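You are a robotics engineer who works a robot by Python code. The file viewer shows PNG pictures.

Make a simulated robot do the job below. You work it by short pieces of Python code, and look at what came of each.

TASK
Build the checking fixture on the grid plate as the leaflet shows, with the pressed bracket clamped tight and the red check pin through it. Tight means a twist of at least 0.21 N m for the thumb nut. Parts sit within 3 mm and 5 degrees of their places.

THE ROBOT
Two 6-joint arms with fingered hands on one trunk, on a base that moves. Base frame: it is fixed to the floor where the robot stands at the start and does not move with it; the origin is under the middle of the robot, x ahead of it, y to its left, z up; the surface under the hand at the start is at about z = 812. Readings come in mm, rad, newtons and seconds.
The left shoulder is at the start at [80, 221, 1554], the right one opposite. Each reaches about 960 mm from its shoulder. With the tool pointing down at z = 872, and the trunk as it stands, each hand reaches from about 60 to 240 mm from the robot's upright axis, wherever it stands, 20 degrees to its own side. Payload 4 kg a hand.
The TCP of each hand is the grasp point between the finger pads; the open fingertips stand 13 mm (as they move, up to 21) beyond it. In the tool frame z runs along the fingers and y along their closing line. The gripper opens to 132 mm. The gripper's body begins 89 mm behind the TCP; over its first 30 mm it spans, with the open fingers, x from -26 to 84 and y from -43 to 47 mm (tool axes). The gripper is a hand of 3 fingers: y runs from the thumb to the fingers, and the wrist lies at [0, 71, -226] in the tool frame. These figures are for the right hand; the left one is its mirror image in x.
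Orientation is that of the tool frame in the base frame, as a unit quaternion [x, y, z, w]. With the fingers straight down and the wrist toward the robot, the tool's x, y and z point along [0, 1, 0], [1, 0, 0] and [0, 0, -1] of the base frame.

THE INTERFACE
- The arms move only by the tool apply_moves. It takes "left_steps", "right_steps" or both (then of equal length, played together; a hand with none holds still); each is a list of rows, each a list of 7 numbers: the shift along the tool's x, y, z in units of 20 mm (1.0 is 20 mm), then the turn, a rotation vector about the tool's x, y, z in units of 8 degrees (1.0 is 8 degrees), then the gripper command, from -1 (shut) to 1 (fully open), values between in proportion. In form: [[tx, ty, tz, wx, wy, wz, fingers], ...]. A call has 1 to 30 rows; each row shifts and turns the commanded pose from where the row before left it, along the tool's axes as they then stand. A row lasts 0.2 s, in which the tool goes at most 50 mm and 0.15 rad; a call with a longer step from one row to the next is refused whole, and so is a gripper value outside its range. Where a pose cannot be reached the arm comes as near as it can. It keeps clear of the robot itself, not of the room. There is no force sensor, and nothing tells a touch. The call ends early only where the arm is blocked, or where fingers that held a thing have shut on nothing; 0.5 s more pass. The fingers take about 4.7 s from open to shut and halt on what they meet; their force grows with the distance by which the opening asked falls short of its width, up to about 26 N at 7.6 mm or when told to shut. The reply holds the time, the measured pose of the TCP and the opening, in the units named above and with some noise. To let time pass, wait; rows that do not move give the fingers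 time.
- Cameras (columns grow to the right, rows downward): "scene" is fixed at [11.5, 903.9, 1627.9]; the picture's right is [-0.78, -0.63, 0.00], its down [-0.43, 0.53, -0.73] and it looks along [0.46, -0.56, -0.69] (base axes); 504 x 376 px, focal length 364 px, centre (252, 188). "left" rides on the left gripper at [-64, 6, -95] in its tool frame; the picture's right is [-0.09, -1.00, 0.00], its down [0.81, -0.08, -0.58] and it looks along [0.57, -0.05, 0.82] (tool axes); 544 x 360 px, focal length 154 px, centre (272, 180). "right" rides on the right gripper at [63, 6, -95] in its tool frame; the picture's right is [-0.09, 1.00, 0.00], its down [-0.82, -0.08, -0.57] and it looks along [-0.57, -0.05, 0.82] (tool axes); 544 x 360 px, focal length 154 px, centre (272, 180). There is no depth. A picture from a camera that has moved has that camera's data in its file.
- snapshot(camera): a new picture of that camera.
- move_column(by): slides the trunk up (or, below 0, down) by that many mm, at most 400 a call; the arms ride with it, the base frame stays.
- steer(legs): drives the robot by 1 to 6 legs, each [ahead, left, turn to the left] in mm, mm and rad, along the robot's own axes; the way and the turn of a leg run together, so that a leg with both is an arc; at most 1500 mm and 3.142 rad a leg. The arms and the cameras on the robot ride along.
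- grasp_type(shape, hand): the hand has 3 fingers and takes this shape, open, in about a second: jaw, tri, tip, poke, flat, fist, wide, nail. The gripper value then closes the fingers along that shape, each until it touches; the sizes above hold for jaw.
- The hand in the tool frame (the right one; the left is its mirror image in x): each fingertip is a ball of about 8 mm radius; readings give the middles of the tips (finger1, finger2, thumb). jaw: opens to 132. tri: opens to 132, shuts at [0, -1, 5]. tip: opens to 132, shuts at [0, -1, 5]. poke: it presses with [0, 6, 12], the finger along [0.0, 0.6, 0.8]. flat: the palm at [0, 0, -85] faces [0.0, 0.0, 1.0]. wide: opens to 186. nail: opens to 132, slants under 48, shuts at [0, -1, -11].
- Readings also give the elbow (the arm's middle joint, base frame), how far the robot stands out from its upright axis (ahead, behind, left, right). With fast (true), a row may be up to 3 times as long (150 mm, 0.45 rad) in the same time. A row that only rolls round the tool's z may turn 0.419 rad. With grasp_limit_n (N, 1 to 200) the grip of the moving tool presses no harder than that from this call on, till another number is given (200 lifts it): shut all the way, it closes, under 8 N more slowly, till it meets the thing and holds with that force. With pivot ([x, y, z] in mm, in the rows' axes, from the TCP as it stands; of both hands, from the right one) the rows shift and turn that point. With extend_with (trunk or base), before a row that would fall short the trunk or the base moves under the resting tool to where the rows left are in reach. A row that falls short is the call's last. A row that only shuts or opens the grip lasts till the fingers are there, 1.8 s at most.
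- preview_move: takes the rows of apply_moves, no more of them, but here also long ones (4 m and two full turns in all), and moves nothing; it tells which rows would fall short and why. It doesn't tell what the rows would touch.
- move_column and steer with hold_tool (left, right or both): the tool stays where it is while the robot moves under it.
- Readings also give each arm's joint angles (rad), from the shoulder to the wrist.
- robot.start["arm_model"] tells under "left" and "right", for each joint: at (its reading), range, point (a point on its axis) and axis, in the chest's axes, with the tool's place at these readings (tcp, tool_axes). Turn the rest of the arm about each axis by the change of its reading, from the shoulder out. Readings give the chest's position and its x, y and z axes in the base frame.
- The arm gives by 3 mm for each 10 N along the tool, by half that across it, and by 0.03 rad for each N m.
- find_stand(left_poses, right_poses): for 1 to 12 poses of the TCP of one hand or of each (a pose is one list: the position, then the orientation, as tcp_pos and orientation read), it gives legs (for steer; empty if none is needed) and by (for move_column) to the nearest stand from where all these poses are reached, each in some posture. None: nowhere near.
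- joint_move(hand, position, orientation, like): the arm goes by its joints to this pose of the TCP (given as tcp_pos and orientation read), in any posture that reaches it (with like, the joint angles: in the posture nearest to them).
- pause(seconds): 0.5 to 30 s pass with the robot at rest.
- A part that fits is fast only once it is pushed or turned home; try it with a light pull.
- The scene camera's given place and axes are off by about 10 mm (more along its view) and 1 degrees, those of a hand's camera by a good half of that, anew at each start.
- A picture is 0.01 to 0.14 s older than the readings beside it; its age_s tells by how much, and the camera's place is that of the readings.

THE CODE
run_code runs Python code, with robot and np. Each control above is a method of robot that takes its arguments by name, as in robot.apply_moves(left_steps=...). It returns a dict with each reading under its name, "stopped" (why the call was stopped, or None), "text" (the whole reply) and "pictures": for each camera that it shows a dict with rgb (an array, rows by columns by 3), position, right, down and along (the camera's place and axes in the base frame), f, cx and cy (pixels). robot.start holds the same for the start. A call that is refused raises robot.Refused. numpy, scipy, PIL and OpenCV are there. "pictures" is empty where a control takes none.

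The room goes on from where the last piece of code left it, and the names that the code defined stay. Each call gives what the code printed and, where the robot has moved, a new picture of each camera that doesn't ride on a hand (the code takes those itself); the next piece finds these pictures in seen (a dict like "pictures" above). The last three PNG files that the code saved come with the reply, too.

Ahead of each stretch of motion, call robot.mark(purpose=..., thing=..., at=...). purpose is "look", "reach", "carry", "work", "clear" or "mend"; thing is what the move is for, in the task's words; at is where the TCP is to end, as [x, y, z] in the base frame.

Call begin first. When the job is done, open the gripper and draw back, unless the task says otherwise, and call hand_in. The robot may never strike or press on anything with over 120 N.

Request:
begin()

```text
The code runs in /workdir/runs/start0.
time: 0.0
left_tcp_pos: [235.8, 746.6, 1020.6]
left_orientation: [0.707, 0.708, 0.0, 0.001]
left_width: 132.1
left_shape: jaw
left_fingertips: [[-11.8, 74.5, 4.8], [12.5, 74.4, 4.9], [-0.3, -75.5, 4.5]]
left_joint angles: [1.168, 0.539, 0.0, 1.131, -0.674, -1.902, -1.319]
left_elbow: [168.5, 427.3, 1252.2]
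right_tcp_pos: [628.0, -98.9, 987.1]
right_orientation: [0.707, 0.707, -0.001, 0.001]
right_width: 131.8
right_shape: jaw
right_fingertips: [[12.4, 73.6, 4.8], [-12.1, 74.2, 5.4], [0.5, -74.5, 3.7]]
right_joint angles: [-0.192, 0.833, 0.0, 0.503, 0.138, -2.019, 0.208]
right_elbow: [378.6, -161.3, 1329.4]
trunk travel left (down, up): [-807.0, 33.0]
robot x, y, heading: [-3.2, -1.2, 0.002]
stands out: [759.0, 290.0, 794.0, 302.0]
chest position: [4.7, 2.4, 1552.7]
chest axes: [[1.0, 0.0, -0.0027], [0.0, 1.0, -0.0017], [0.0027, 0.0017, 1.0]]
at 0 s; pictures: scene
```

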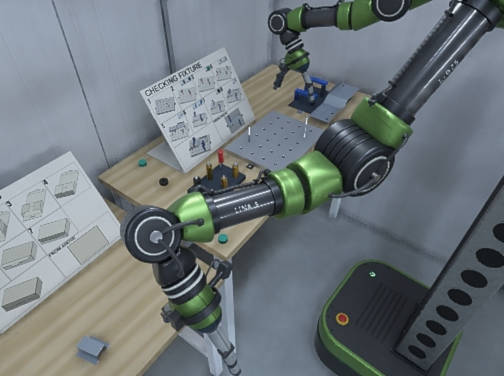

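```python
from PIL import Image
import json
print({k:(v if k not in('pictures','text') else None) for k,v in robot.start.items()})
def save(p,name,s=2,crop=None):
    im=Image.fromarray(p['rgb'])
    if crop: im=im.crop(crop)
    im=im.resize((int(im.width*s),int(im.height*s)),Image.LANCZOS); im.save(name)
r=robot.snapshot(camera='scene'); print(r.keys()); 
S0=r['pictures']['scene']; save(S0,'scene.png',3)
L0=robot.snapshot(camera='left')['pictures']['left']; save(L0,'l.png')
R0=robot.snapshot(camera='right')['pictures']['right']; save(R0,'r.png')
for p in (S0,L0,R0): print({k:v for k,v in p.items() if k!='rgb'})
```

```text
{'stopped': None, 'text': None, 'time': 0.0, 'left_tcp_pos': [235.8, 746.6, 1020.6], 'left_orientation': [0.707, 0.708, 0.0, 0.001], 'left_width': 132.1, 'left_shape': 'jaw', 'left_fingertips': [[-11.8, 74.5, 4.8], [12.5, 74.4, 4.9], [-0.3, -75.5, 4.5]], 'left_joint angles': [1.168, 0.539, 0.0, 1.131, -0.674, -1.902, -1.319], 'left_elbow': [168.5, 427.3, 1252.2], 'right_tcp_pos': [628.0, -98.9, 987.1], 'right_orientation': [0.707, 0.707, -0.001, 0.001], 'right_width': 131.8, 'right_shape': 'jaw', 'right_fingertips': [[12.4, 73.6, 4.8], [-12.1, 74.2, 5.4], [0.5, -74.5, 3.7]], 'right_joint angles': [-0.192, 0.833, 0.0, 0.503, 0.138, -2.019, 0.208], 'right_elbow': [378.6, -161.3, 1329.4], 'trunk travel left (down, up)': [-807.0, 33.0], 'robot x, y, heading': [-3.2, -1.2, 0.002], 'stands out': [759.0, 290.0, 794.0, 302.0], 'chest position': [4.7, 2.4, 1552.7], 'chest axes': [[1.0, 0.0, -0.0027], [0.0, 1.0, -0.0017], [0.0027, 0.0017, 1.0]], 'pictures': None, 'arm_model': {'left': {'at': [1.16815, 0.53983, 0.0, 1.1308, -0.6744, -1.90276, -1.31895], 'range': [[-1.8675, 1.8675], [-1.15192, 2.16421], [0.0, 0.0], [0.03491, 2.56563], [-2.86234, 2.86234], [-2.00713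, 2.00713], [-3.00197, 3.00197]], 'point': [[75.6, 218.0, 104.3], [75.8, 218.1, 0.7], [98.8, 271.5, -95.6], [164.9, 425.9, -300.8], [209.1, 529.6, -327.4], [299.7, 742.5, -303.6], [255.0, 742.7, -357.4]], 'axis': [[-0.0027, -0.0017, 1.0], [0.9201, -0.3918, 0.0018], [0.0, 0.0, 0.0], [0.9201, -0.3918, 0.0018], [-0.3896, -0.9153, -0.1023], [0.7447, -0.2477, -0.6198], [0.6393, -0.0019, 0.7689]], 'slides': [False, False, False, False, False, False, False], 'tcp': [230.0, 743.1, -529.5], 'tool_axes': [[0.0, 1.0, 0.0025], [1.0, 0.0, 0.0045], [0.0045, 0.0025, -1.0]]}, 'right': {'at': [-0.19234, 0.83252, 0.0, 0.50335, 0.13718, -2.0197, 0.20752], 'range': [[-1.8675, 1.8675], [-1.15192, 2.16421], [0.0, 0.0], [0.03491, 2.56563], [-2.86234, 2.86234], [-2.00713, 2.00713], [-3.00197, 3.00197]], 'point': [[75.6, -223.7, 103.6], [75.8, -223.5, 0.0], [157.7, -207.5, -75.5], [373.8, -165.2, -223.4], [469.7, -146.5, -285.5], [691.9, -103.2, -339.0], [647.1, -103.0, -392.8]], 'axis': [[0.0027, 0.0017, -1.0], [0.1911, -0.9816, -0.0012], [0.0, 0.0, 0.0], [0.1911, -0.9816, -0.0012], [0.9552, 0.1863, -0.2299], [0.1584, -0.9782, -0.1342], [-0.6397, 0.0019, -0.7686]], 'slides': [False, False, False, False, False, False, False], 'tcp': [622.1, -102.6, -564.9], 'tool_axes': [[0.0, 1.0, 0.0024], [1.0, 0.0, 0.004], [0.004, 0.0024, -1.0]]}}}
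dict_keys(['stopped', 'text', 'taken', 'pictures'])
{'position': array([  11.5,  903.9, 1627.9]), 'right': array([-0.7753, -0.6316,  0.    ]), 'down': array([-0.4332,  0.5317, -0.7278]), 'along': array([ 0.4597, -0.5642, -0.6858]), 'f': 364.4, 'cx': 252.0, 'cy': 188.0, 'age_s': 0.055}
{'position': array([ 240.8,  683.2, 1116.8]), 'right': array([-0.9957, -0.0923,  0.0011]), 'down': array([-0.0749,  0.8155,  0.5738]), 'along': array([-0.0538,  0.5712, -0.819 ]), 'f': 154.5, 'cx': 272.0, 'cy': 180.0, 'age_s': 0.025}
{'position': array([ 632.9,  -34.4, 1080.6]), 'right': array([ 0.9957, -0.0925, -0.0012]), 'down': array([-0.0749, -0.8147,  0.5752]), 'along': array([-0.0542, -0.5726, -0.818 ]), 'f': 154.5, 'cx': 272.0, 'cy': 180.0, 'age_s': 0.03}
at 0 s; pictures: scene.png, l.png, r.png
```

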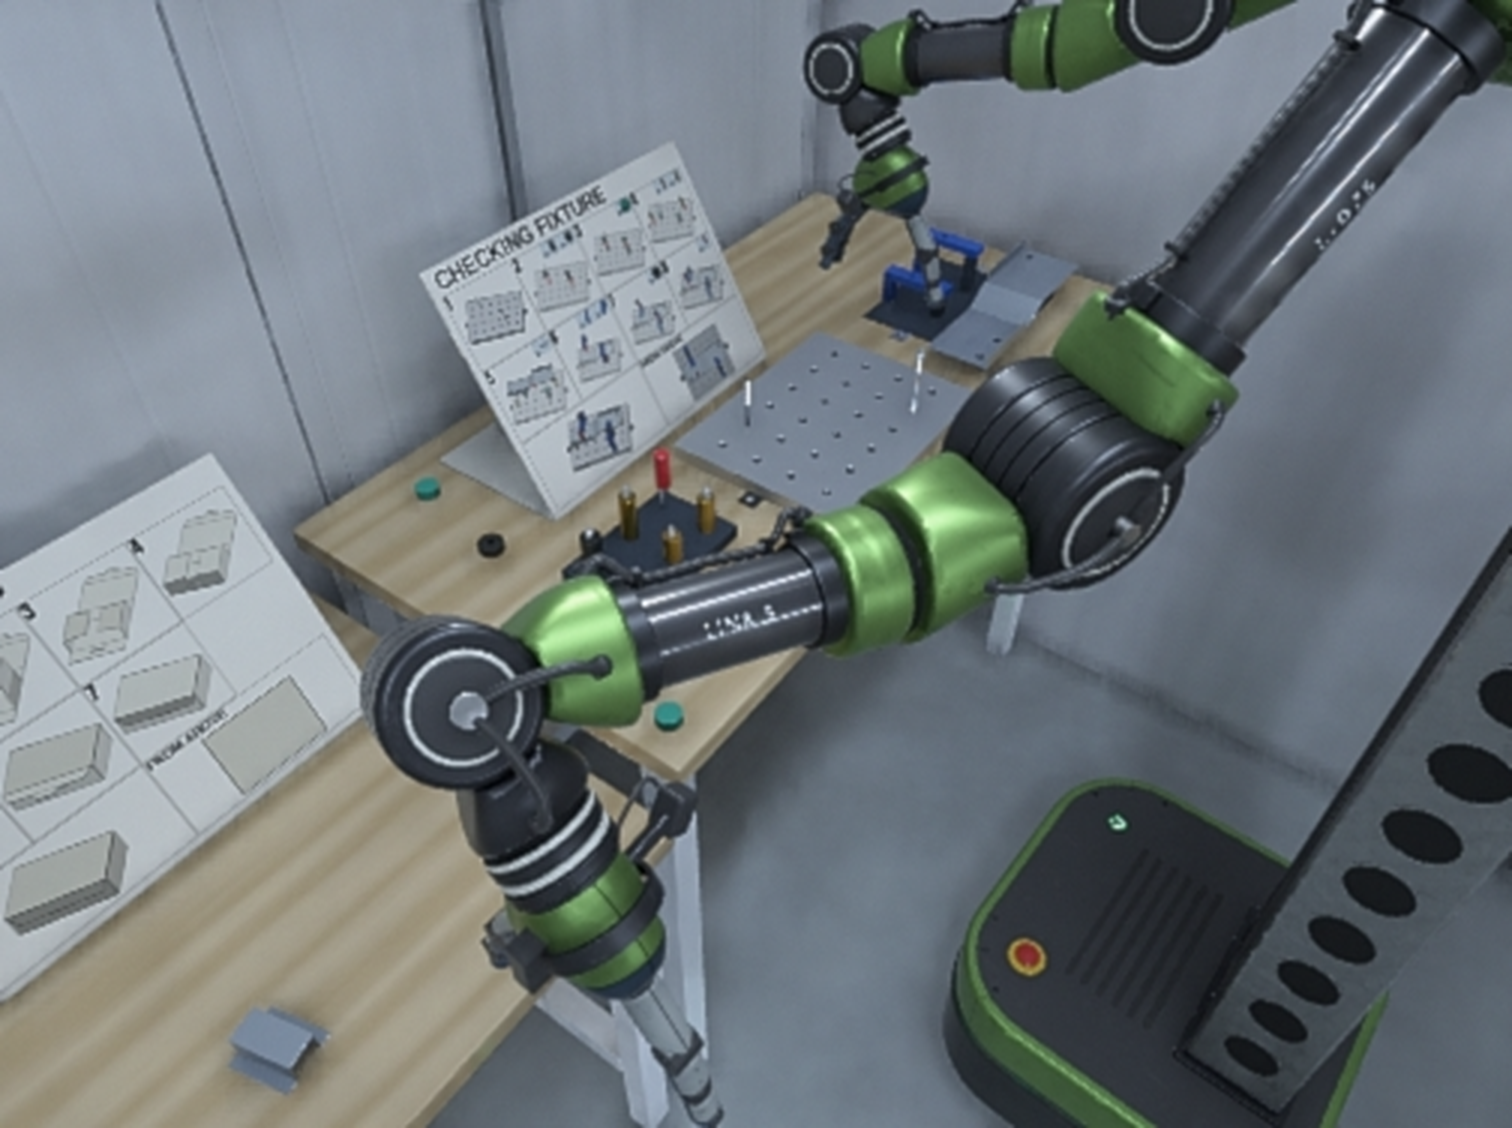

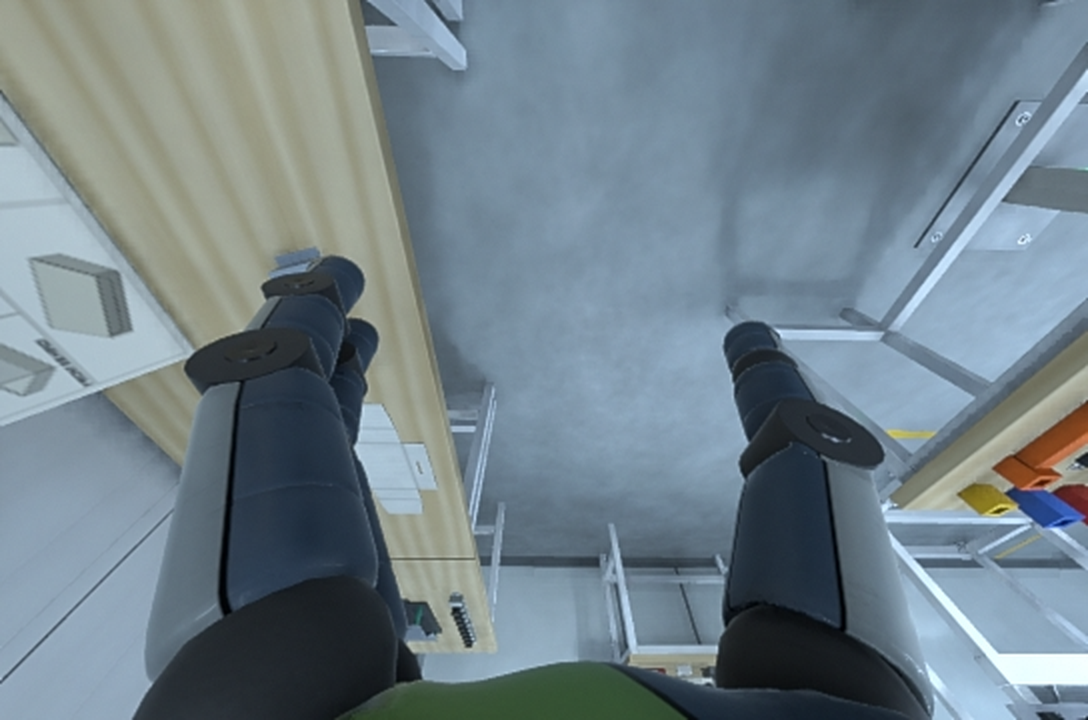

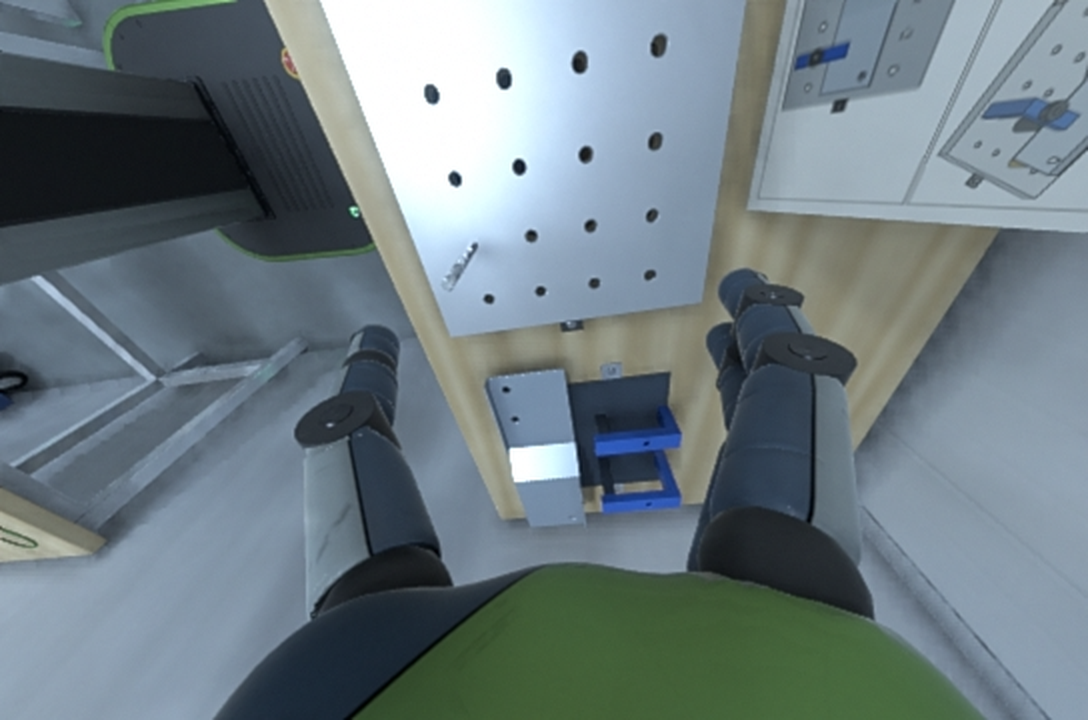

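```python
import cv2, time
from scipy.spatial.transform import Rotation as Rot
def snap(cam,n=6):
    ps=[robot.snapshot(camera=cam)['pictures'][cam] for i in range(n)]
    p=dict(ps[-1]); p['rgb']=np.mean([q['rgb'].astype(float) for q in ps],0).round().astype(np.uint8)
    for k in ('position','right','down','along'): p[k]=np.mean([np.array(q[k],float) for q in ps],0)
    return p
def ray(p,u,v):
    d=np.array(p['along'])+np.array(p['right'])*(u-p['cx'])/p['f']+np.array(p['down'])*(v-p['cy'])/p['f']
    return np.array(p['position'],float),d/np.linalg.norm(d)
def hit(p,u,v,z):
    o,d=ray(p,u,v); return o+d*(z-o[2])/d[2]
def proj(p,X):
    d=np.array(X,float)-p['position']; w=d@p['along']
    return np.stack([p['cx']+p['f']*(d@p['right'])/w,p['cy']+p['f']*(d@p['down'])/w],-1)
np.set_printoptions(precision=2,suppress=True)
t=time.time();S0=snap('scene',16);print(time.time()-t)
save(S0,'a.png',9,(130,40,265,180))
save(S0,'b.png',9,(220,60,370,180))
save(S0,'c.png',9,(125,135,280,260))
for n,(u,v) in dict(green=(143,163),black=(163,182),green2=(223,239),pin=(221,167),p1=(209,179),p2=(235,177),pl1=(225,149),pl2=(274,110),lf1=(185,172),lf2=(255,119),tab1=(99,177),tab2=(228,257),tab3=(273,64)).items(): print(n,hit(S0,u,v,812))
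```

```text
4.653066158294678
green [937.06 375.57 812.  ]
black [806.06 396.92 812.  ]
green2 [488.79 448.62 812.  ]
pin [709.25 218.2  812.  ]
p1 [697.97 289.61 812.  ]
p2 [637.04 226.94 812.  ]
pl1 [767.81 133.1  812.  ]
pl2 [ 789.85 -198.52  812.  ]
lf1 [786.75 315.64 812.  ]
lf2 [808.57 -93.78 812.  ]
tab1 [992.67 516.66 812.  ]
tab2 [436.22 485.93 812.  ]
tab3 [1058.85 -551.45  812.  ]
at 0 s; pictures: a.png, b.png, c.png
```

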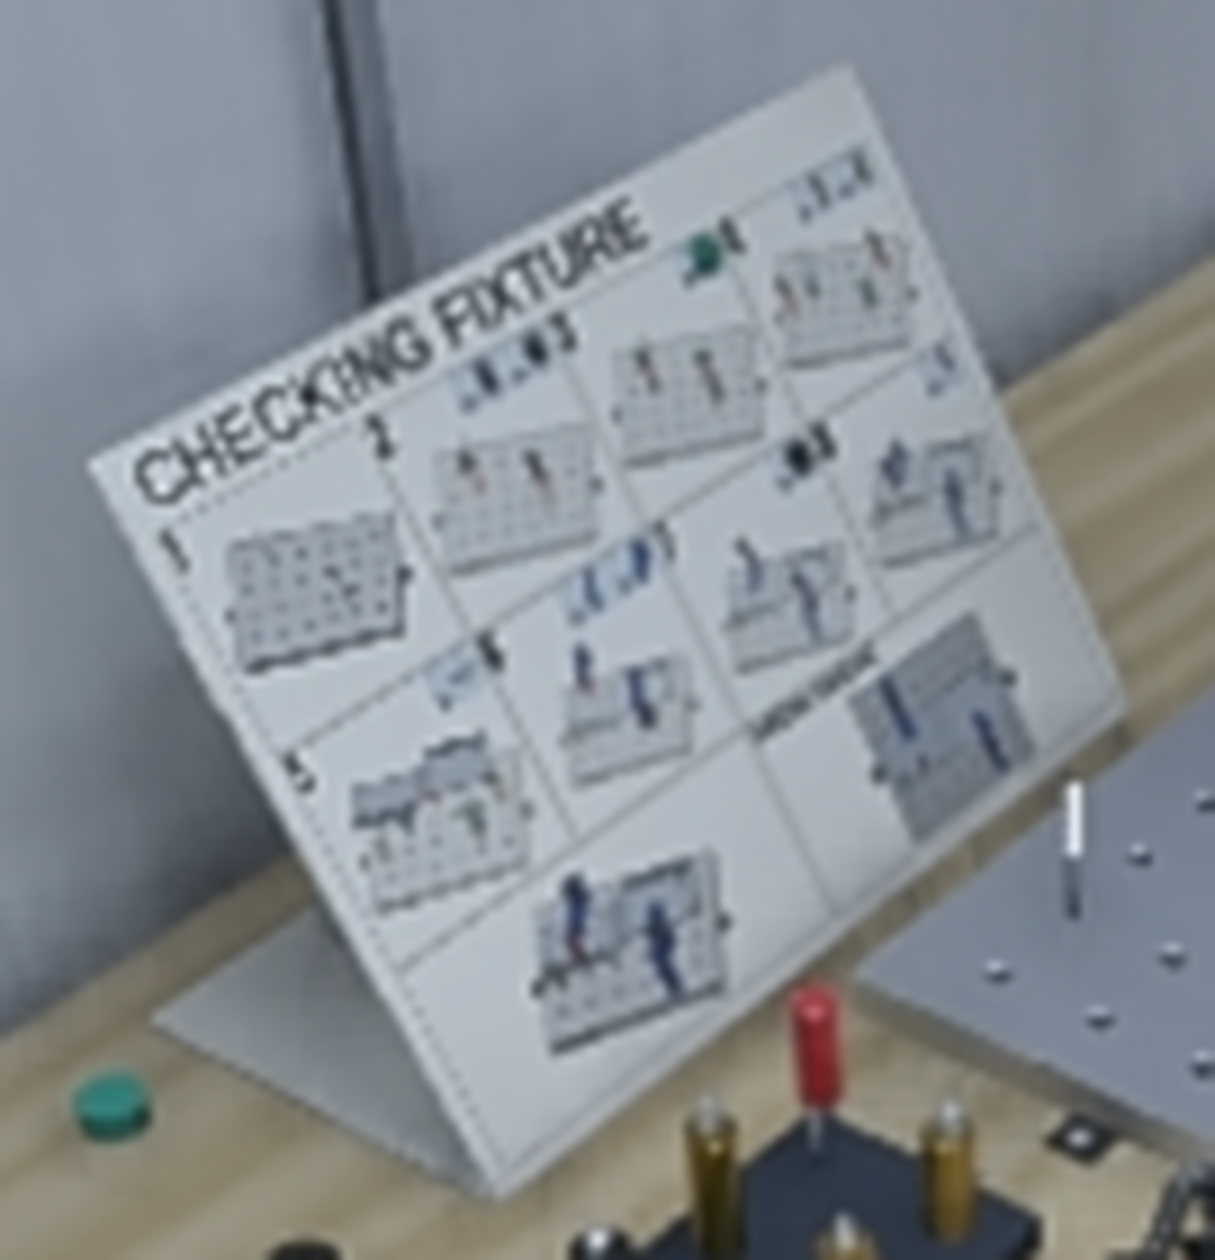

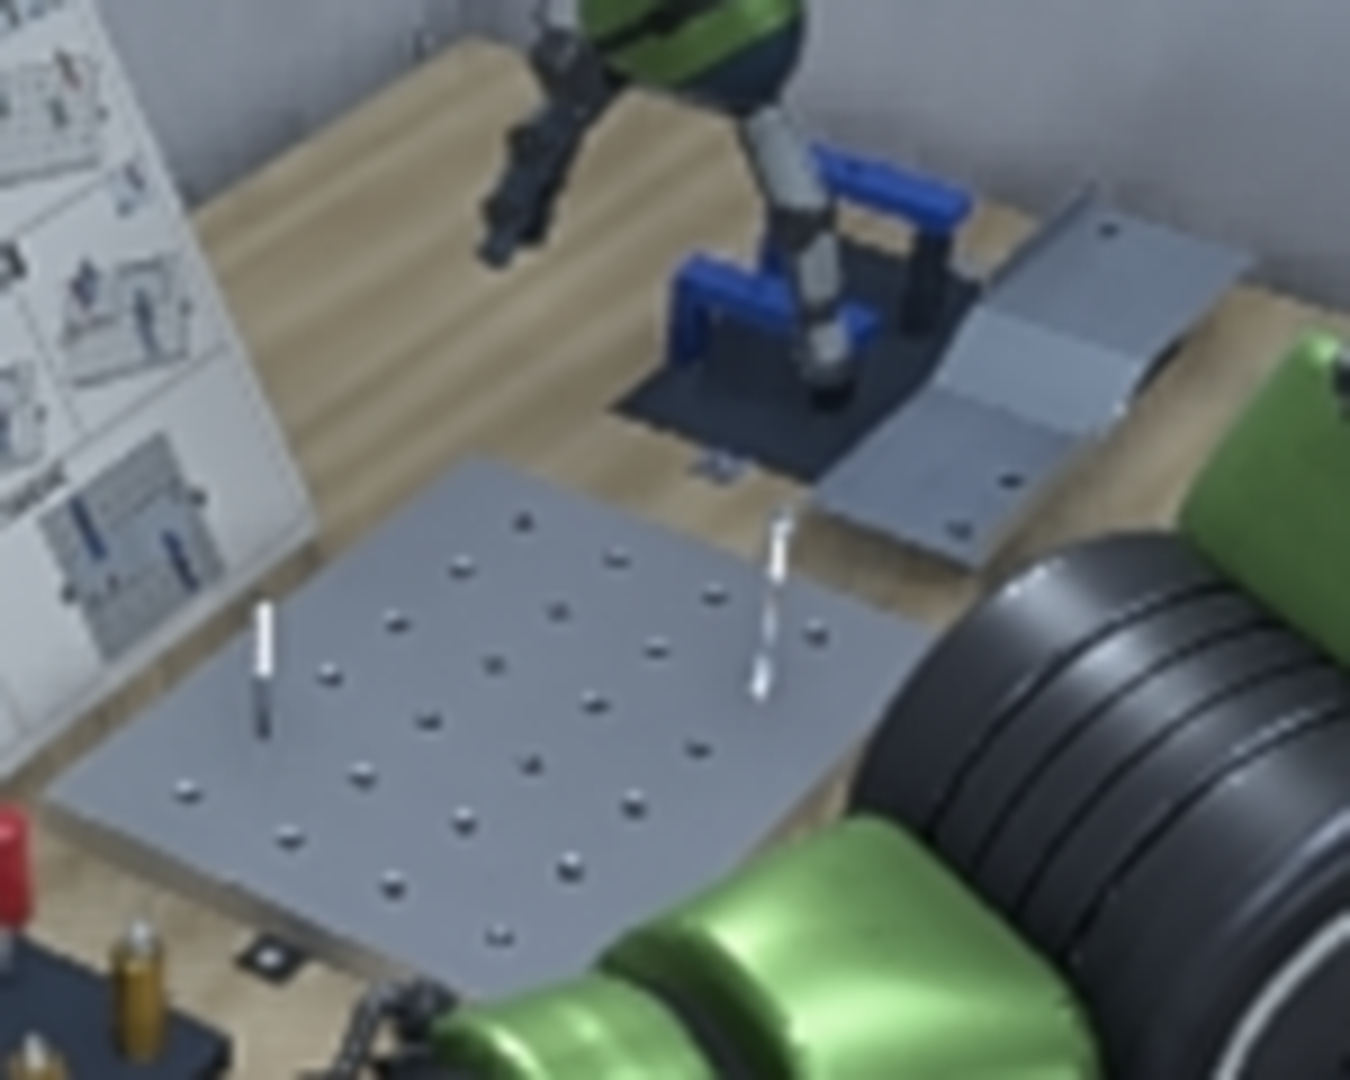

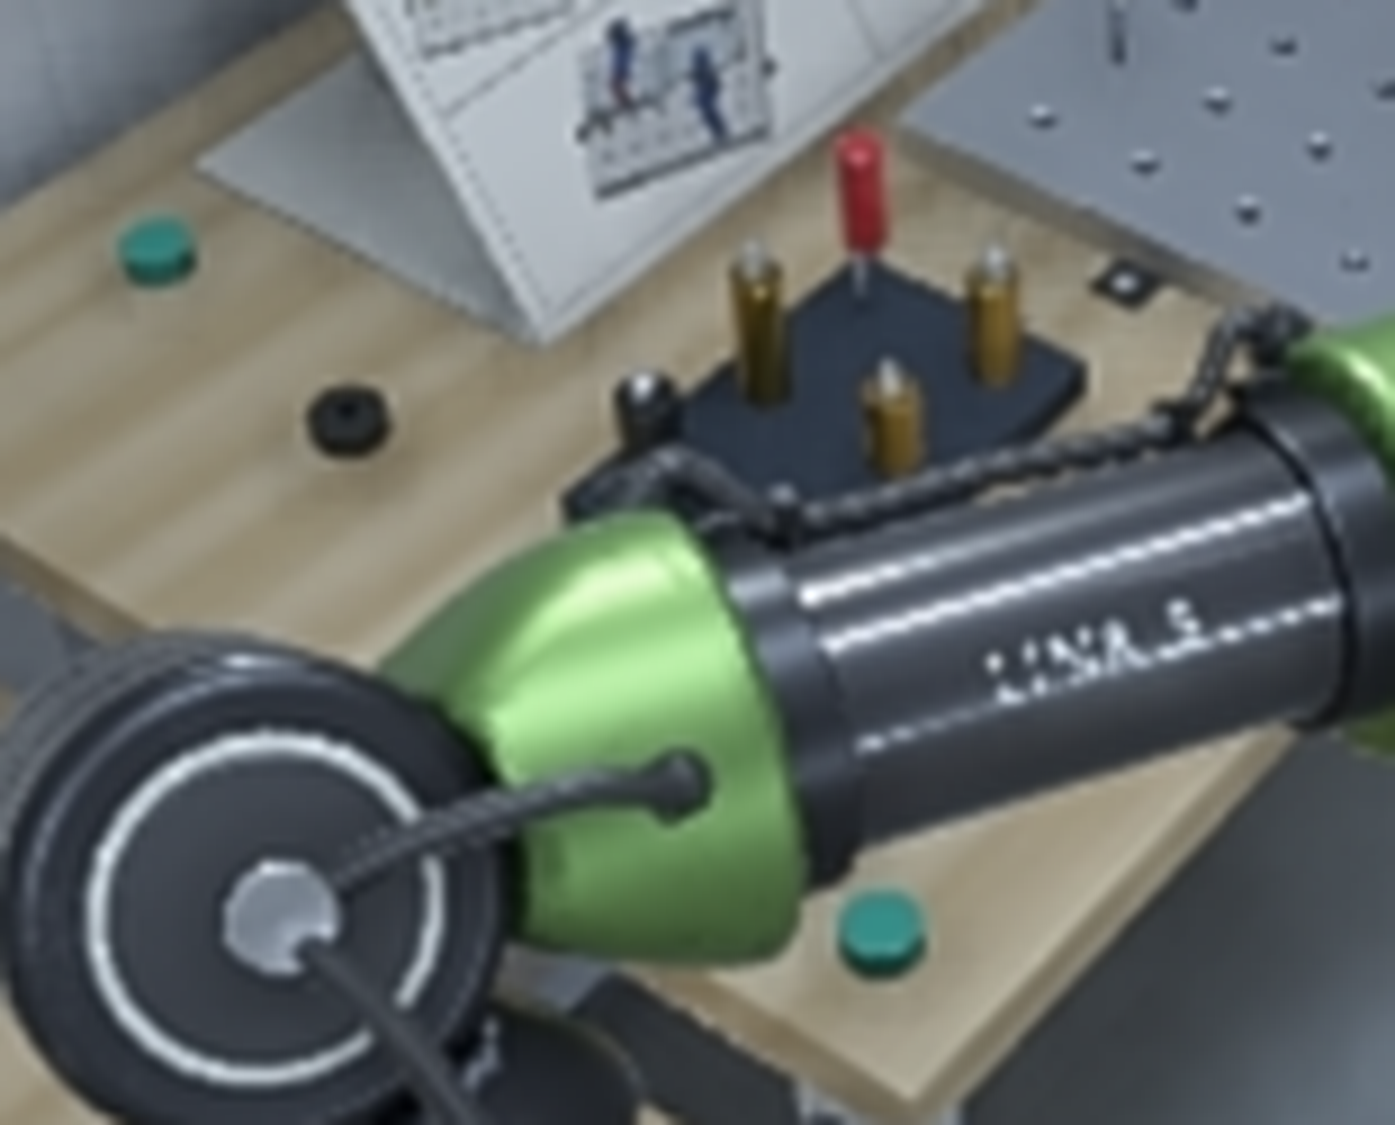

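```python
from scipy.optimize import least_squares
px=np.array([[130+500/9,40+1197/9],[130+1130/9,40+705/9],[130+850/9,40+63/9],[130+88/9,40+460/9]])-0.5
def lf(x):
    c=np.array([x[0],x[1],815.]);a=x[2];t=x[3];w=x[4];h=x[5]
    u=np.array([np.sin(a),-np.cos(a),0]);n=np.array([np.cos(a),np.sin(a),0]);v=n*np.sin(t)+np.array([0,0,1])*np.cos(t)
    return np.array([c-u*w/2,c+u*w/2,c+u*w/2+v*h,c-u*w/2+v*h])
s=least_squares(lambda x:(proj(S0,lf(x))-px).ravel(),[800,100,0,0.4,410,330]);print(s.x,s.fun,lf(s.x)); LFx=s.x
AM=robot.start['arm_model']
def fk_chest(h,q):
    m=AM[h];R=np.eye(3);p=np.zeros(3);pts=[]
    for i in range(7):
        ax=np.array(m['axis'][i]);pt=np.array(m['point'][i])
        pts.append(R@pt+p)
        if np.linalg.norm(ax)<.5: continue
        Ri=Rot.from_rotvec(ax/np.linalg.norm(ax)*(q[i]-m['at'][i])).as_matrix()
        p=p+R@(pt-Ri@pt);R=R@Ri
    T=np.array(m['tool_axes']).T
    return R@np.array(m['tcp'])+p,R@T,np.array(pts)
ST=dict(robot.start)
def fk(h,q,chest=None):
    C=np.array(ST['chest axes']).T;c=np.array(ST['chest position']) if chest is None else np.array(chest)
    p,R,pts=fk_chest(h,q);return C@p+c,C@R,pts@C.T+c
idx=[0,1,3,4,5,6]
def ik(h,P,R,q0=None,chest=None):
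    q0=np.array(ST[h+'_joint angles'] if q0 is None else q0,float)
    rg=np.array(AM[h]['range'])[idx]
    def f(x):
        q=np.zeros(7);q[idx]=x;p,Rr,_=fk(h,q,chest)
        return np.r_[p-P,200*Rot.from_matrix(Rr@R.T).as_rotvec()]
    s=least_squares(f,np.clip(q0[idx],rg[:,0]+1e-3,rg[:,1]-1e-3),bounds=(rg[:,0],rg[:,1]),max_nfev=60)
    q=np.zeros(7);q[idx]=s.x;return q,np.linalg.norm(s.fun)
RD=np.array([[0,1,0],[1,0,0],[0,0,-1.]]).T
def Rz(d): return Rot.from_euler('z',d,degrees=True).as_matrix()
def Ry(d): return Rot.from_euler('y',d,degrees=True).as_matrix()
def Rx(d): return Rot.from_euler('x',d,degrees=True).as_matrix()
def down(yaw): return Rz(yaw)@RD
for h in('left','right'): print(fk(h,ST[h+'_joint angles'])[:2])
for h,P in(('left',[650,280,870]),('left',[650,0,880]),('right',[650,-50,880])):
  for sg in(1,-1):
    q=None
    print(h,P)
    for yaw in range(0,361,30):
        q,e=ik(h,np.array(P),down(sg*yaw),q);print(sg*yaw,q,round(e,1))
```

```text
[796.14 111.32   0.07   0.51 417.12 298.19] [-0.12 -0.08  0.13  0.1  -0.12 -0.16  0.11  0.12] [[ 782.36  319.43  815.  ]
 [ 809.93  -96.79  815.  ]
 [ 955.74  -87.13 1074.92]
 [ 928.18  329.08 1074.92]]
(array([ 233.32,  744.34, 1020.89]), array([[ 0.,  1.,  0.],
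       [ 1., -0.,  0.],
       [ 0.,  0., -1.]]))
(array([ 625.59, -101.14,  986.44]), array([[ 0.,  1.,  0.],
       [ 1., -0.,  0.],
       [ 0.,  0., -1.]]))
left [650, 280, 870]
0 [ 0.09  0.83  0.    0.21 -0.06 -1.57 -0.08] 46.1
30 [ 0.15  0.83  0.    0.21  0.24 -1.54  0.31] 43.4
60 [ 0.19  0.82  0.    0.21  0.51 -1.42  0.67] 32.3
90 [ 0.22  0.8   0.    0.21  0.72 -1.23  1.02] 14.9
120 [ 0.22  0.86  0.    0.03  0.9  -0.9   1.29] 3.6
150 [ 0.19  0.85  0.    0.03  0.92 -0.59  1.72] 22.5
180 [ 0.12  0.84  0.    0.03  0.3  -0.29  2.76] 32.5
210 [ 0.19  0.81  0.    0.03  0.39 -0.19  3.  ] 68.3
240 [-0.01  0.85  0.    0.03  2.21  0.79  1.71] 11.6
270 [-0.02  0.79  0.    0.21  2.36  1.13  1.98] 7.0
300 [0.   0.81 0.   0.21 2.54 1.35 2.33] 26.1
330 [0.04 0.82 0.   0.21 2.79 1.51 2.69] 40.1
360 [0.04 0.8  0.   0.27 2.86 1.6  3.  ] 71.4
left [650, 280, 870]
0 [ 0.09  0.83  0.    0.21 -0.06 -1.57 -0.08] 46.1
-30 [ 0.04  0.82  0.    0.21 -0.35 -1.51 -0.46] 40.0
-60 [ 0.    0.81  0.    0.21 -0.6  -1.35 -0.81] 26.1
-90 [-0.02  0.79  0.    0.21 -0.78 -1.13 -1.16] 6.9
-120 [-0.01  0.85  0.    0.03 -0.94 -0.79 -1.44] 11.6
-150 [ 0.04  0.84  0.    0.03 -0.81 -0.45 -1.99] 27.9
-180 [ 0.07  0.84  0.    0.03 -0.19 -0.26 -3.  ] 38.0
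-210 [-0.01  0.78  0.    0.03 -0.55 -0.11 -3.  ] 90.8
-240 [ 0.22  0.86  0.    0.03 -2.24  0.9  -1.86] 3.6
-270 [ 0.22  0.8   0.    0.21 -2.42  1.23 -2.12] 15.0
-300 [ 0.19  0.82  0.    0.21 -2.64  1.42 -2.47] 32.4
-330 [ 0.16  0.83  0.    0.21 -2.86  1.54 -2.84] 44.6
-360 [ 0.15  0.75  0.    0.38 -2.86  1.67 -3.  ] 101.3
left [650, 0, 880]
0 [-0.34  0.86  0.    0.21  0.21 -1.52  0.27] 61.6
30 [-0.29  0.85  0.    0.21  0.49 -1.41  0.64] 51.1
60 [-0.27  0.83  0.    0.21  0.7  -1.21  0.99] 34.1
90 [-0.26  0.81  0.    0.21  0.84 -0.96  1.35] 13.8
120 [-0.29  0.88  0.    0.03  0.93 -0.59  1.67] 2.8
150 [-0.35  0.87  0.    0.03  0.43 -0.28  2.59] 13.5
180 [-0.3   0.85  0.    0.03  0.36 -0.18  3.  ] 55.8
210 [-0.47  0.8   0.    0.21  2.28  0.78  1.55] 2.2
240 [-0.48  0.82  0.    0.21  2.34  1.07  1.94] 22.4
270 [-0.46  0.84  0.    0.21  2.52  1.3   2.29] 41.9
300 [-0.43  0.85  0.    0.21  2.76  1.46  2.65] 56.5
330 [-0.43  0.85  0.    0.23  2.86  1.54  3.  ] 78.3
360 [-0.39  0.76  0.    0.44  2.86  1.69  3.  ] 152.1
left [650, 0, 880]
0 [-0.34  0.86  0.    0.21  0.21 -1.52  0.27] 61.6
-30 [-0.38  0.86  0.    0.21 -0.09 -1.54 -0.11] 63.4
-60 [-0.43  0.85  0.    0.21 -0.38 -1.46 -0.49] 56.4
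-90 [-0.46  0.84  0.    0.21 -0.62 -1.3  -0.85] 41.8
-120 [-0.48  0.82  0.    0.21 -0.8  -1.07 -1.2 ] 22.3
-150 [-0.47  0.8   0.    0.21 -0.86 -0.78 -1.59] 2.2
-180 [-0.42  0.88  0.    0.03 -0.78 -0.39 -2.07] 10.5
-210 [-0.41  0.87  0.    0.03 -0.23 -0.23 -3.  ] 29.4
-240 [-0.47  0.8   0.    0.03 -0.6  -0.06 -3.  ] 92.2
-270 [-0.26  0.81  0.    0.21 -2.3   0.96 -1.79] 13.9
-300 [-0.27  0.83  0.    0.21 -2.44  1.21 -2.15] 34.2
-330 [-0.29  0.85  0.    0.21 -2.66  1.41 -2.5 ] 51.2
-360 [-0.32  0.86  0.    0.21 -2.86  1.52 -2.88] 63.7
right [650, -50, 880]
0 [-0.26  0.85  0.    0.21  0.17 -1.55  0.22] 53.2
30 [-0.31  0.85  0.    0.21 -0.13 -1.56 -0.17] 53.7
60 [-0.36  0.84  0.    0.21 -0.42 -1.47 -0.55] 45.4
90 [-0.4   0.83  0.    0.21 -0.65 -1.3  -0.91] 29.8
120 [-0.41  0.81  0.    0.21 -0.81 -1.06 -1.26] 9.8
150 [-0.39  0.88  0.    0.03 -0.93 -0.7  -1.56] 8.1
180 [-0.33  0.87  0.    0.03 -0.66 -0.37 -2.25] 22.0
210 [-0.35  0.85  0.    0.03 -0.27 -0.24 -3.  ] 43.9
240 [-0.4   0.78  0.    0.03 -0.66 -0.03 -3.  ] 103.3
270 [-0.18  0.81  0.    0.21 -2.32  1.03 -1.84] 7.4
300 [-0.19  0.83  0.    0.21 -2.47  1.27 -2.2 ] 27.6
330 [-0.22  0.84  0.    0.21 -2.69  1.45 -2.55] 43.9
360 [-0.23  0.85  0.    0.21 -2.86  1.55 -2.93] 59.5
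right [650, -50, 880]
0 [-0.26  0.85  0.    0.21  0.17 -1.55  0.22] 53.2
-30 [-0.22  0.84  0.    0.21  0.45 -1.45  0.59] 43.9
-60 [-0.19  0.83  0.    0.21  0.67 -1.27  0.95] 27.7
-90 [-0.18  0.81  0.    0.21  0.82 -1.03  1.3 ] 7.4
-120 [-0.2   0.87  0.    0.03  0.93 -0.66  1.61] 10.2
-150 [-0.26  0.87  0.    0.03  0.56 -0.34  2.39] 22.9
-180 [-0.23  0.85  0.    0.03  0.31 -0.23  3.  ] 50.6
-210 [-0.39  0.88  0.    0.03  2.21  0.7   1.59] 8.1
-240 [-0.41  0.81  0.    0.21  2.33  1.06  1.88] 9.8
-270 [-0.4   0.83  0.    0.21  2.49  1.3   2.24] 29.8
-300 [-0.36  0.84  0.    0.21  2.72  1.47  2.59] 45.4
-330 [-0.36  0.85  0.    0.21  2.86  1.55  2.98] 64.1
-360 [-0.32  0.75  0.    0.44  2.86  1.71  3.  ] 135.0
at 0 s; pictures: none, as the robot has not moved
```

```python
c0=np.array(ST['chest position'])
for dz in(-80,-140,-200,-280):
  for h,P in(('left',[650,280,870]),('left',[650,0,880]),('left',[650,0,980]),('left',[490,450,825]),('left',[806,397,825]),('left',[937,375,825]),('right',[600,-330,880])):
    out=[]
    for yaw in range(-180,180,30):
        q,e=ik(h,np.array(P),down(yaw),[0,.6,0,.8,np.sin(np.radians(yaw))*(1 if h=='left' else -1)*.7,-1.3,np.radians(yaw)*.8*(1 if h=='left' else -1)],c0+[0,0,dz]);out.append('%4d:%s'%(yaw,'%5.2f'%q[5] if e<1 else '  x  '))
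    print(dz,h,P,' '.join(out))
```

```text
-80 left [650, 280, 870] -180:  x   -150:-0.96 -120:-1.21  -90:-1.48  -60:-1.66  -30:  x      0:  x     30:  x     60:  x     90:-1.57  120:-1.32  150:-1.05
-80 left [650, 0, 880] -180:-0.91 -150:-1.13 -120:-1.37  -90:  x    -60:  x    -30:  x      0:  x     30:  x     60:  x     90:-1.28  120:-1.03  150:-0.86
-80 left [650, 0, 980] -180:-1.18 -150:-1.38 -120:-1.64  -90:-1.87  -60:-1.95  -30:  x      0:  x     30:-1.95   60:-1.79   90:-1.54  120:-1.29  150:-1.14
-80 left [490, 450, 825] -180:  x   -150:  x   -120:-0.99  -90:-1.29  -60:-1.60  -30:-1.85    0:-2.00   30:  x     60:-1.99   90:-1.84  120:-1.58  150:-1.27
-80 left [806, 397, 825] -180:  x   -150:  x   -120:  x    -90:  x    -60:  x    -30:  x      0:  x     30:  x     60:  x     90:  x    120:  x    150:  x  
-80 left [937, 375, 825] -180:  x   -150:  x   -120:  x    -90:  x    -60:  x    -30:  x      0:  x     30:  x     60:  x     90:  x    120:  x    150:  x  
-80 right [600, -330, 880] -180:-0.98 -150:-1.18 -120:-1.47  -90:-1.75  -60:-1.95  -30:  x      0:  x     30:-1.98   60:-1.80   90:-1.53  120:-1.23  150:-1.01
-140 left [650, 280, 870] -180:  x   -150:-1.13 -120:-1.36  -90:-1.63  -60:-1.87  -30:-2.01    0:  x     30:  x     60:-1.95   90:-1.74  120:-1.47  150:-1.20
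-140 left [650, 0, 880] -180:-1.08 -150:-1.29 -120:-1.55  -90:-1.75  -60:  x    -30:  x      0:  x     30:  x     60:-1.68   90:-1.44  120:-1.19  150:-1.03
-140 left [650, 0, 980] -180:-1.33 -150:-1.51 -120:-1.77  -90:  x    -60:  x    -30:  x      0:  x     30:  x     60:-1.92   90:-1.66  120:-1.43  150:-1.30
-140 left [490, 450, 825] -180:  x   -150:  x   -120:-1.15  -90:-1.43  -60:-1.74  -30:-2.01    0:  x     30:  x     60:  x     90:-2.00  120:-1.72  150:-1.41
-140 left [806, 397, 825] -180:  x   -150:  x   -120:  x    -90:  x    -60:  x    -30:  x      0:  x     30:  x     60:  x     90:  x    120:  x    150:  x  
-140 left [937, 375, 825] -180:  x   -150:  x   -120:  x    -90:  x    -60:  x    -30:  x      0:  x     30:  x     60:  x     90:  x    120:  x    150:  x  
-140 right [600, -330, 880] -180:-1.15 -150:-1.33 -120:-1.60  -90:-1.89  -60:  x    -30:  x      0:  x     30:  x     60:-1.94   90:-1.66  120:-1.38  150:-1.17
-200 left [650, 280, 870] -180:  x   -150:-1.28 -120:-1.49  -90:-1.76  -60:  x    -30:  x      0:  x     30:  x     60:  x     90:-1.87  120:-1.60  150:-1.35
-200 left [650, 0, 880] -180:-1.24 -150:-1.43 -120:-1.69  -90:-1.92  -60:  x    -30:  x      0:-1.97   30:  x     60:-1.83   90:-1.58  120:-1.34  150:-1.20
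-200 left [650, 0, 980] -180:-1.47 -150:-1.64 -120:-1.87  -90:  x    -60:  x    -30:  x      0:  x     30:  x     60:  x     90:-1.77  120:-1.56  150:-1.44
-200 left [490, 450, 825] -180:  x   -150:  x   -120:-1.30  -90:-1.57  -60:-1.87  -30:  x      0:  x     30:  x     60:  x     90:  x    120:-1.85  150:-1.55
-200 left [806, 397, 825] -180:  x   -150:  x   -120:  x    -90:  x    -60:  x    -30:  x      0:  x     30:  x     60:  x     90:  x    120:  x    150:  x  
-200 left [937, 375, 825] -180:  x   -150:  x   -120:  x    -90:  x    -60:  x    -30:  x      0:  x     30:  x     60:  x     90:  x    120:  x    150:  x  
-200 right [600, -330, 880] -180:-1.31 -150:-1.47 -120:-1.73  -90:  x    -60:  x    -30:  x      0:  x     30:  x     60:  x     90:-1.79  120:-1.52  150:-1.33
-280 left [650, 280, 870] -180:  x   -150:-1.48 -120:-1.66  -90:-1.91  -60:  x    -30:  x      0:  x     30:  x     60:  x     90:  x    120:-1.76  150:-1.54
-280 left [650, 0, 880] -180:-1.43 -150:-1.60 -120:-1.84  -90:  x    -60:  x    -30:  x      0:  x     30:  x     60:-1.99   90:-1.73  120:-1.51  150:-1.40
-280 left [650, 0, 980] -180:-1.65 -150:-1.78 -120:-1.99  -90:  x    -60:  x    -30:  x      0:  x     30:  x     60:  x     90:-1.90  120:-1.71  150:  x  
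-280 left [490, 450, 825] -180:  x   -150:  x   -120:-1.51  -90:-1.74  -60:  x    -30:  x      0:  x     30:  x     60:  x     90:  x    120:  x    150:-1.73
-280 left [806, 397, 825] -180:  x   -150:-0.85 -120:  x    -90:  x    -60:  x    -30:  x      0:  x     30:  x     60:  x     90:  x    120:  x    150:  x  
-280 left [937, 375, 825] -180:  x   -150:  x   -120:  x    -90:  x    -60:  x    -30:  x      0:  x     30:  x     60:  x     90:  x    120:  x    150:  x  
-280 right [600, -330, 880] -180:-1.52 -150:-1.65 -120:-1.88  -90:  x    -60:  x    -30:  x      0:  x     30:  x     60:  x     90:-1.94  120:-1.70  150:-1.54
at 0 s; pictures: none, as the robot has not moved
```

```python
R0=snap('right',8)
print(hit(R0,748/2,210/2,815))
# holes: (i along +x 0..3, j along +y 0..5)
obsR={(0,0):(489,299),(1,0):(541,291),(2,0):(594,283),(3,0):(650,275),(1,1):(531,236),(2,1):(590,226),(3,1):(652,215),(0,2):(455,179),(1,2):(519,167),(2,2):(586,154),(3,2):(655,141),(0,3):(432,94),(1,3):(504,78),(2,3):(580,62),(3,3):(659,45)}
obsS={(3,0):(523,521),(2,0):(617,558),(1,0):(714,595),(0,0):(816,634),(3,1):(462,569),(2,1):(557,610),(1,1):(656,649),(3,2):(397,622),(2,2):(494,664),(1,2):(595,704),(0,2):(698,748),(3,3):(330,676),(2,3):(428,720),(1,3):(530,764),(0,3):(634,807),(2,4):(362,776),(1,4):(464,822),(0,4):(570,869),(3,5):(188,792),(2,5):(290,838),(1,5):(393,885),(0,5):(499,935)}
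def grid(x,i,j): return np.array([x[0],x[1],x[2]])+Rz(x[3])@np.array([(i-1.5)*50,(j-2.5)*50,0])
s=least_squares(lambda x:np.concatenate([proj(R0,grid(x,*k))-np.array(v)/2 for k,v in obsR.items()]),[650,0,830,0]);print(s.x,np.std(s.fun))
s=least_squares(lambda x:np.concatenate([proj(S0,grid(x,*k))-(np.array(v)/9+[220,60]) for k,v in obsS.items()]),[650,0,830,0]);print(s.x,np.std(s.fun))
from scipy.spatial.transform import Slerp
def upd(r):
    for k,v in r.items():
        if k not in('pictures','text'): ST[k]=v
def meas(h): return np.array(ST[h+'_tcp_pos'],float),Rot.from_quat(ST[h+'_orientation']).as_matrix()
CMD={h:list(meas(h))+[1.0] for h in('left','right')}
def torows(h,poses):
    p,R,g=CMD[h];rows=[]
    for P,Q,G in poses:
        rows.append([*map(float,R.T@(P-p)/20),*map(float,np.degrees(Rot.from_matrix(R.T@Q).as_rotvec())/8),float(np.clip(G,-1,1))]);p,R=P,Q
    return rows
def path(h,wps,n=None,v=40,w=0.13,rad=25):
    # wps: list of (P,R or None,g or None); rounded corners, even timing
    p,R,g=CMD[h];Ps=[p];Rs=[R];Gs=[g];ts=[0]
    for wp in wps:
        P,Q,G=wp[:3];vv=wp[3] if len(wp)>3 else v
        P=Ps[-1] if P is None else np.array(P,float);Q=Rs[-1] if Q is None else Q;G=Gs[-1] if G is None else G
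        ts.append(ts[-1]+max(np.linalg.norm(P-Ps[-1])/vv,Rot.from_matrix(Rs[-1].T@Q).magnitude()/w,1e-3));Ps.append(P);Rs.append(Q);Gs.append(G)
    T=ts[-1];N=n or max(1,int(np.ceil(T)));sl=Slerp(ts,Rot.from_matrix(np.array(Rs)));Ps=np.array(Ps)
    out=[]
    for k in range(1,N+1):
        t=min(T,T*k/N)
        out.append((np.array([np.interp(t,ts,Ps[:,i]) for i in range(3)]),sl(t).as_matrix(),np.interp(t,ts,Gs)))
    return out
def show(h):
    p,R=meas(h);print(h,'tcp',p,'err',p-CMD[h][0],'rot err',np.degrees(Rot.from_matrix(R@CMD[h][1].T).as_rotvec()),'w',ST[h+'_width'],'q',ST[h+'_joint angles'],'chest',ST['chest position'],'t',ST['time'])
def play(left=None,right=None,**kw):
    d={h:ps for h,ps in(('left',left),('right',right)) if ps}
    N=len(next(iter(d.values())))
    for a in range(0,N,30):
        r=robot.apply_moves(**{h+'_steps':torows(h,ps[a:a+30]) for h,ps in d.items()},**kw);upd(r)
        for h,ps in d.items(): CMD[h]=list(ps[a:a+30][-1])
        if r['stopped']:
            print('STOPPED',r['stopped'],r['text']);break
    for h in d: show(h)
    return r
def prev(left=None,right=None):
    d={h:ps for h,ps in(('left',left),('right',right)) if ps}
    r=robot.preview_move(**{h+'_steps':torows(h,ps) for h,ps in d.items()});print(r['text'])
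CAM={'left':np.array([-64,6,-95.]),'right':np.array([63,6,-95.])}
Lc=lf(LFx);nL=np.cross(Lc[1]-Lc[0],Lc[3]-Lc[0]);nL/=np.linalg.norm(nL);print(nL)
def lfpt(a,b): return Lc[0]+a*(Lc[1]-Lc[0])+b*(Lc[3]-Lc[0])
RR=Rz(4)@Ry(-40)@down(90+5);PR=lfpt(.72,.5)+175*nL-RR@CAM['right']
RL=Rz(4)@Ry(-40)@down(-90-5);PL=lfpt(.28,.5)+175*nL-RL@CAM['left']
print(PR,RR,PL)
print(ik('right',PR,RR),ik('left',PL,RL,[0,.6,0,.8,-.7,-1.3,-1.2]))
pr=path('right',[(PR,RR,1)]);print(len(pr))
pl=path('left',[([480,520,1030],Ry(-20)@down(-60),1)],n=len(pr))
prev(pl,pr)
```

```text
[787.59 -92.01 815.  ]
[636.03 -20.73 807.27   3.69] 0.13573206409801608
[648.56 -26.3  822.04   3.39] 0.15468112233682554
[-0.87 -0.06  0.49]
[832.21  21.66 998.63] [[-0.76 -0.14  0.64]
 [-0.14  0.99  0.04]
 [-0.64 -0.06 -0.77]] [820.79 205.73 999.27]
(array([-0.44,  0.93,  0.  ,  0.21, -1.11, -0.97, -0.46]), np.float64(42.2917742846395)) (array([-0.16,  0.79,  0.  ,  0.46, -1.08, -1.01, -0.65]), np.float64(2.6307978004790417e-13))
15
right hand would fall short: row 2, 3, 4, 5, 6, 7, 8, 9, 10, 11, 12, 14 (row 2: the arm is stretched; short by 13.0 mm and 0.087 rad; the last pose is in reach with the trunk moved by -150.0 mm; with extend_with the robot looks for a place from which the rows are in reach)
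left fingertips at the last pose, as now bent (base frame): [[505.0, 449.0, 1035.0], [525.0, 461.0, 1042.0], [444.0, 584.0, 1014.0]]
right fingertips at the last pose, as now bent (base frame): [[814.0, 92.0, 984.0], [832.0, 95.0, 999.0], [842.0, -54.0, 1000.0]]
at 0 s; pictures: scene
```

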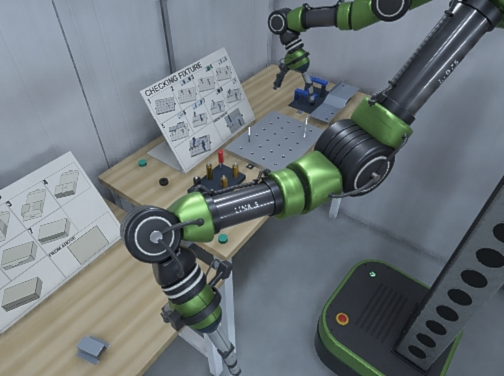

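```python
Lc=lf(LFx)+[-5,-2,-20]
pr=path('right',[([590,-300,1140],down(110),1)]);print(len(pr))
pl=path('left',[([560,400,1150],Ry(-10)@down(-90),1)],n=len(pr))
prev(pl,pr)
```

```text
15
right hand would fall short: row 1, 2, 3, 4, 5, 6, 7, 8, 9, 10, 11, 12, 13, 14, 15 (row 1: joint 5 at its end (1 is at the shoulder); short by 16.0 mm and 0.105 rad; another posture of the arm reaches the last pose; with extend_with the robot looks for a place from which the rows are in reach)
left fingertips at the last pose, as now bent (base frame): [[547.0, 324.0, 1144.0], [571.0, 324.0, 1148.0], [559.0, 473.0, 1147.0]]
right fingertips at the last pose, as now bent (base frame): [[551.0, -236.0, 1135.0], [573.0, -228.0, 1135.0], [613.0, -372.0, 1136.0]]
at 0 s; pictures: scene
```

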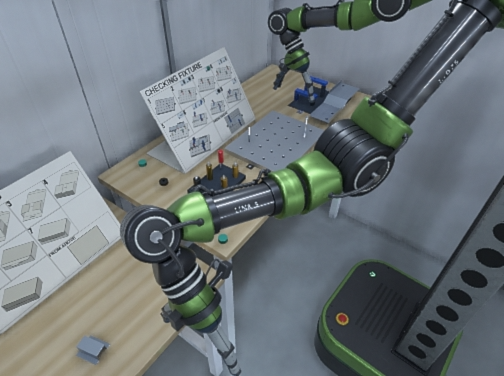

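```python
def jpath(h,P,R,g=None,n=None,q0=None):
    qa=np.array(ST[h+'_joint angles']);qb,e=ik(h,np.array(P,float),R,qa if q0 is None else q0);print('jpath',h,qb,round(e,2))
    pa,Ra,_=fk(h,qa);pb,Rb,_=fk(h,qb);p0,R0_,g0=CMD[h];g=g0 if g is None else g
    ra=Rot.from_matrix(R0_@Ra.T).as_rotvec();rb=Rot.from_matrix(R@Rb.T).as_rotvec()
    for N in ([n] if n else range(2,90)):
        out=[]
        for k in range(1,N+1):
            t=k/N;p,Q,_=fk(h,qa+(qb-qa)*t)
            Q=Rot.from_matrix(Rot.from_rotvec(ra*(1-t)+rb*t).as_matrix()@Q).as_matrix()
            out.append((p+(p0-pa)*(1-t)+(P-pb)*t,Q,g0+(g-g0)*t))
        rw=np.array(torows(h,out))
        if np.linalg.norm(rw[:,:3],axis=1).max()*20<45 and np.radians(np.linalg.norm(rw[:,3:6],axis=1).max()*8)<.14: break
    return out
pr=jpath('right',[590,-300,1140],down(120),1,q0=[0,.6,0,.8,-.7,-1.3,-1.5]);print(len(pr),np.array([p[0] for p in pr]))
pl=path('left',[([560,400,1150],Ry(-10)@down(-90),1)],n=len(pr))
prev(pl,pr)
```

```text
jpath right [ 0.04  0.35  0.    1.78 -0.58 -1.69 -2.34] 0.0
18 [[ 643.16 -100.08  989.58]
 [ 656.16 -101.93  993.84]
 [ 666.86 -104.6   999.57]
 [ 675.17 -108.21 1006.45]
 [ 681.08 -112.89 1014.15]
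 [ 684.61 -118.76 1022.43]
 [ 685.87 -125.92 1031.03]
 [ 684.97 -134.47 1039.8 ]
 [ 682.09 -144.5  1048.61]
 [ 677.38 -156.05 1057.42]
 [ 671.01 -169.15 1066.25]
 [ 663.15 -183.82 1075.17]
 [ 653.93 -200.02 1084.3 ]
 [ 643.46 -217.68 1093.82]
 [ 631.81 -236.69 1103.93]
 [ 619.03 -256.88 1114.85]
 [ 605.1  -278.07 1126.8 ]
 [ 590.   -300.   1140.  ]]
every row is in reach
left fingertips at the last pose, as now bent (base frame): [[547.0, 324.0, 1143.0], [571.0, 324.0, 1147.0], [559.0, 473.0, 1146.0]]
right fingertips at the last pose, as now bent (base frame): [[540.0, -244.0, 1135.0], [561.0, -232.0, 1135.0], [625.0, -367.0, 1135.0]]
at 0 s; pictures: scene
```

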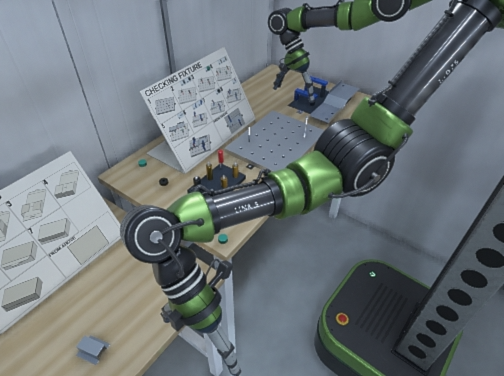

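```python
robot.mark(purpose='reach',thing='the fixture parts beside the grid plate',at=[560,400,1020])
r=play(pl,pr);print(r['text'],r['pictures'].keys())
r=robot.move_column(by=-130);upd(r);print(r['text'])
def sync(h): CMD[h][:2]=list(meas(h))
sync('left');sync('right')
S1=snap('scene',10);L1=snap('left');R1=snap('right')
save(S1,'a.png',5,(100,30,400,270));save(L1,'l.png',2.5);save(R1,'r.png',2.5)
```

```text
left tcp [ 557.3  397.4 1150.3] err [-2.7 -2.6  0.3] rot err [ 0.35  0.02 -0.08] w 132.1 q [0.236, 0.302, 0.0, 1.888, -0.656, -1.777, -2.021] chest [5.0, 1.4, 1553.1] t 4.8
right tcp [ 587.  -301.1 1138.1] err [-3.  -1.1 -1.9] rot err [ 0.03 -0.11  0.02] w 131.8 q [0.04, 0.34, 0.0, 1.799, -0.579, -1.693, -2.34] chest [5.0, 1.4, 1553.1] t 4.8
time: 4.8
left_tcp_pos: [557.3, 397.4, 1150.3]
left_orientation: [0.996, -0.001, 0.087, -0.003]
left_width: 132.1
left_shape: jaw
left_fingertips: [[-11.8, 74.5, 4.8], [12.5, 74.4, 4.9], [-0.3, -75.5, 4.5]]
left_joint angles: [0.236, 0.302, 0.0, 1.888, -0.656, -1.777, -2.021]
left_elbow: [224.3, 255.9, 1204.7]
right_tcp_pos: [587.0, -301.1, 1138.1]
right_orientation: [-0.259, 0.966, 0.0, 0.001]
right_width: 131.8
right_shape: jaw
right_fingertips: [[12.4, 73.6, 4.8], [-12.1, 74.2, 5.4], [0.5, -74.5, 3.7]]
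right_joint angles: [0.04, 0.34, 0.0, 1.799, -0.579, -1.693, -2.34]
right_elbow: [242.5, -225.0, 1213.2]
left joints allow a turn about the tool's z of: [1.047, -0.349]
right joints allow a turn about the tool's z of: [0.524, -0.698]
trunk travel left (down, up): [-807.0, 33.0]
robot x, y, heading: [-3.2, -1.2, 0.002]
stands out: [639.0, 290.0, 484.0, 380.0]
chest position: [5.0, 1.4, 1553.1]
chest axes: [[1.0, -0.0001, -0.0026], [0.0001, 1.0, -0.0001], [0.0026, 0.0001, 1.0]] dict_keys([])
time: 7.1
left_tcp_pos: [557.8, 397.9, 1021.7]
left_orientation: [0.996, -0.001, 0.087, -0.003]
left_width: 132.1
left_shape: jaw
left_fingertips: [[-11.8, 74.5, 4.8], [12.5, 74.4, 4.9], [-0.3, -75.5, 4.5]]
left_joint angles: [0.236, 0.302, 0.0, 1.888, -0.656, -1.778, -2.021]
left_elbow: [223.2, 257.2, 1076.2]
right_tcp_pos: [589.3, -299.1, 1009.0]
right_orientation: [-0.259, 0.966, 0.0, 0.001]
right_width: 131.8
right_shape: jaw
right_fingertips: [[12.4, 73.6, 4.8], [-12.1, 74.2, 5.4], [0.5, -74.5, 3.7]]
right_joint angles: [0.038, 0.34, 0.0, 1.801, -0.579, -1.695, -2.34]
right_elbow: [241.5, -223.4, 1081.9]
trunk travel left (down, up): [-677.0, 163.0]
robot x, y, heading: [-3.2, -1.2, 0.002]
stands out: [638.0, 290.0, 484.0, 379.0]
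chest position: [4.0, 1.4, 1423.8]
chest axes: [[1.0, 0.0, -0.0026], [0.0, 1.0, -0.0002], [0.0026, 0.0002, 1.0]]
at 7 s; pictures: scene, a.png, l.png, r.png
```

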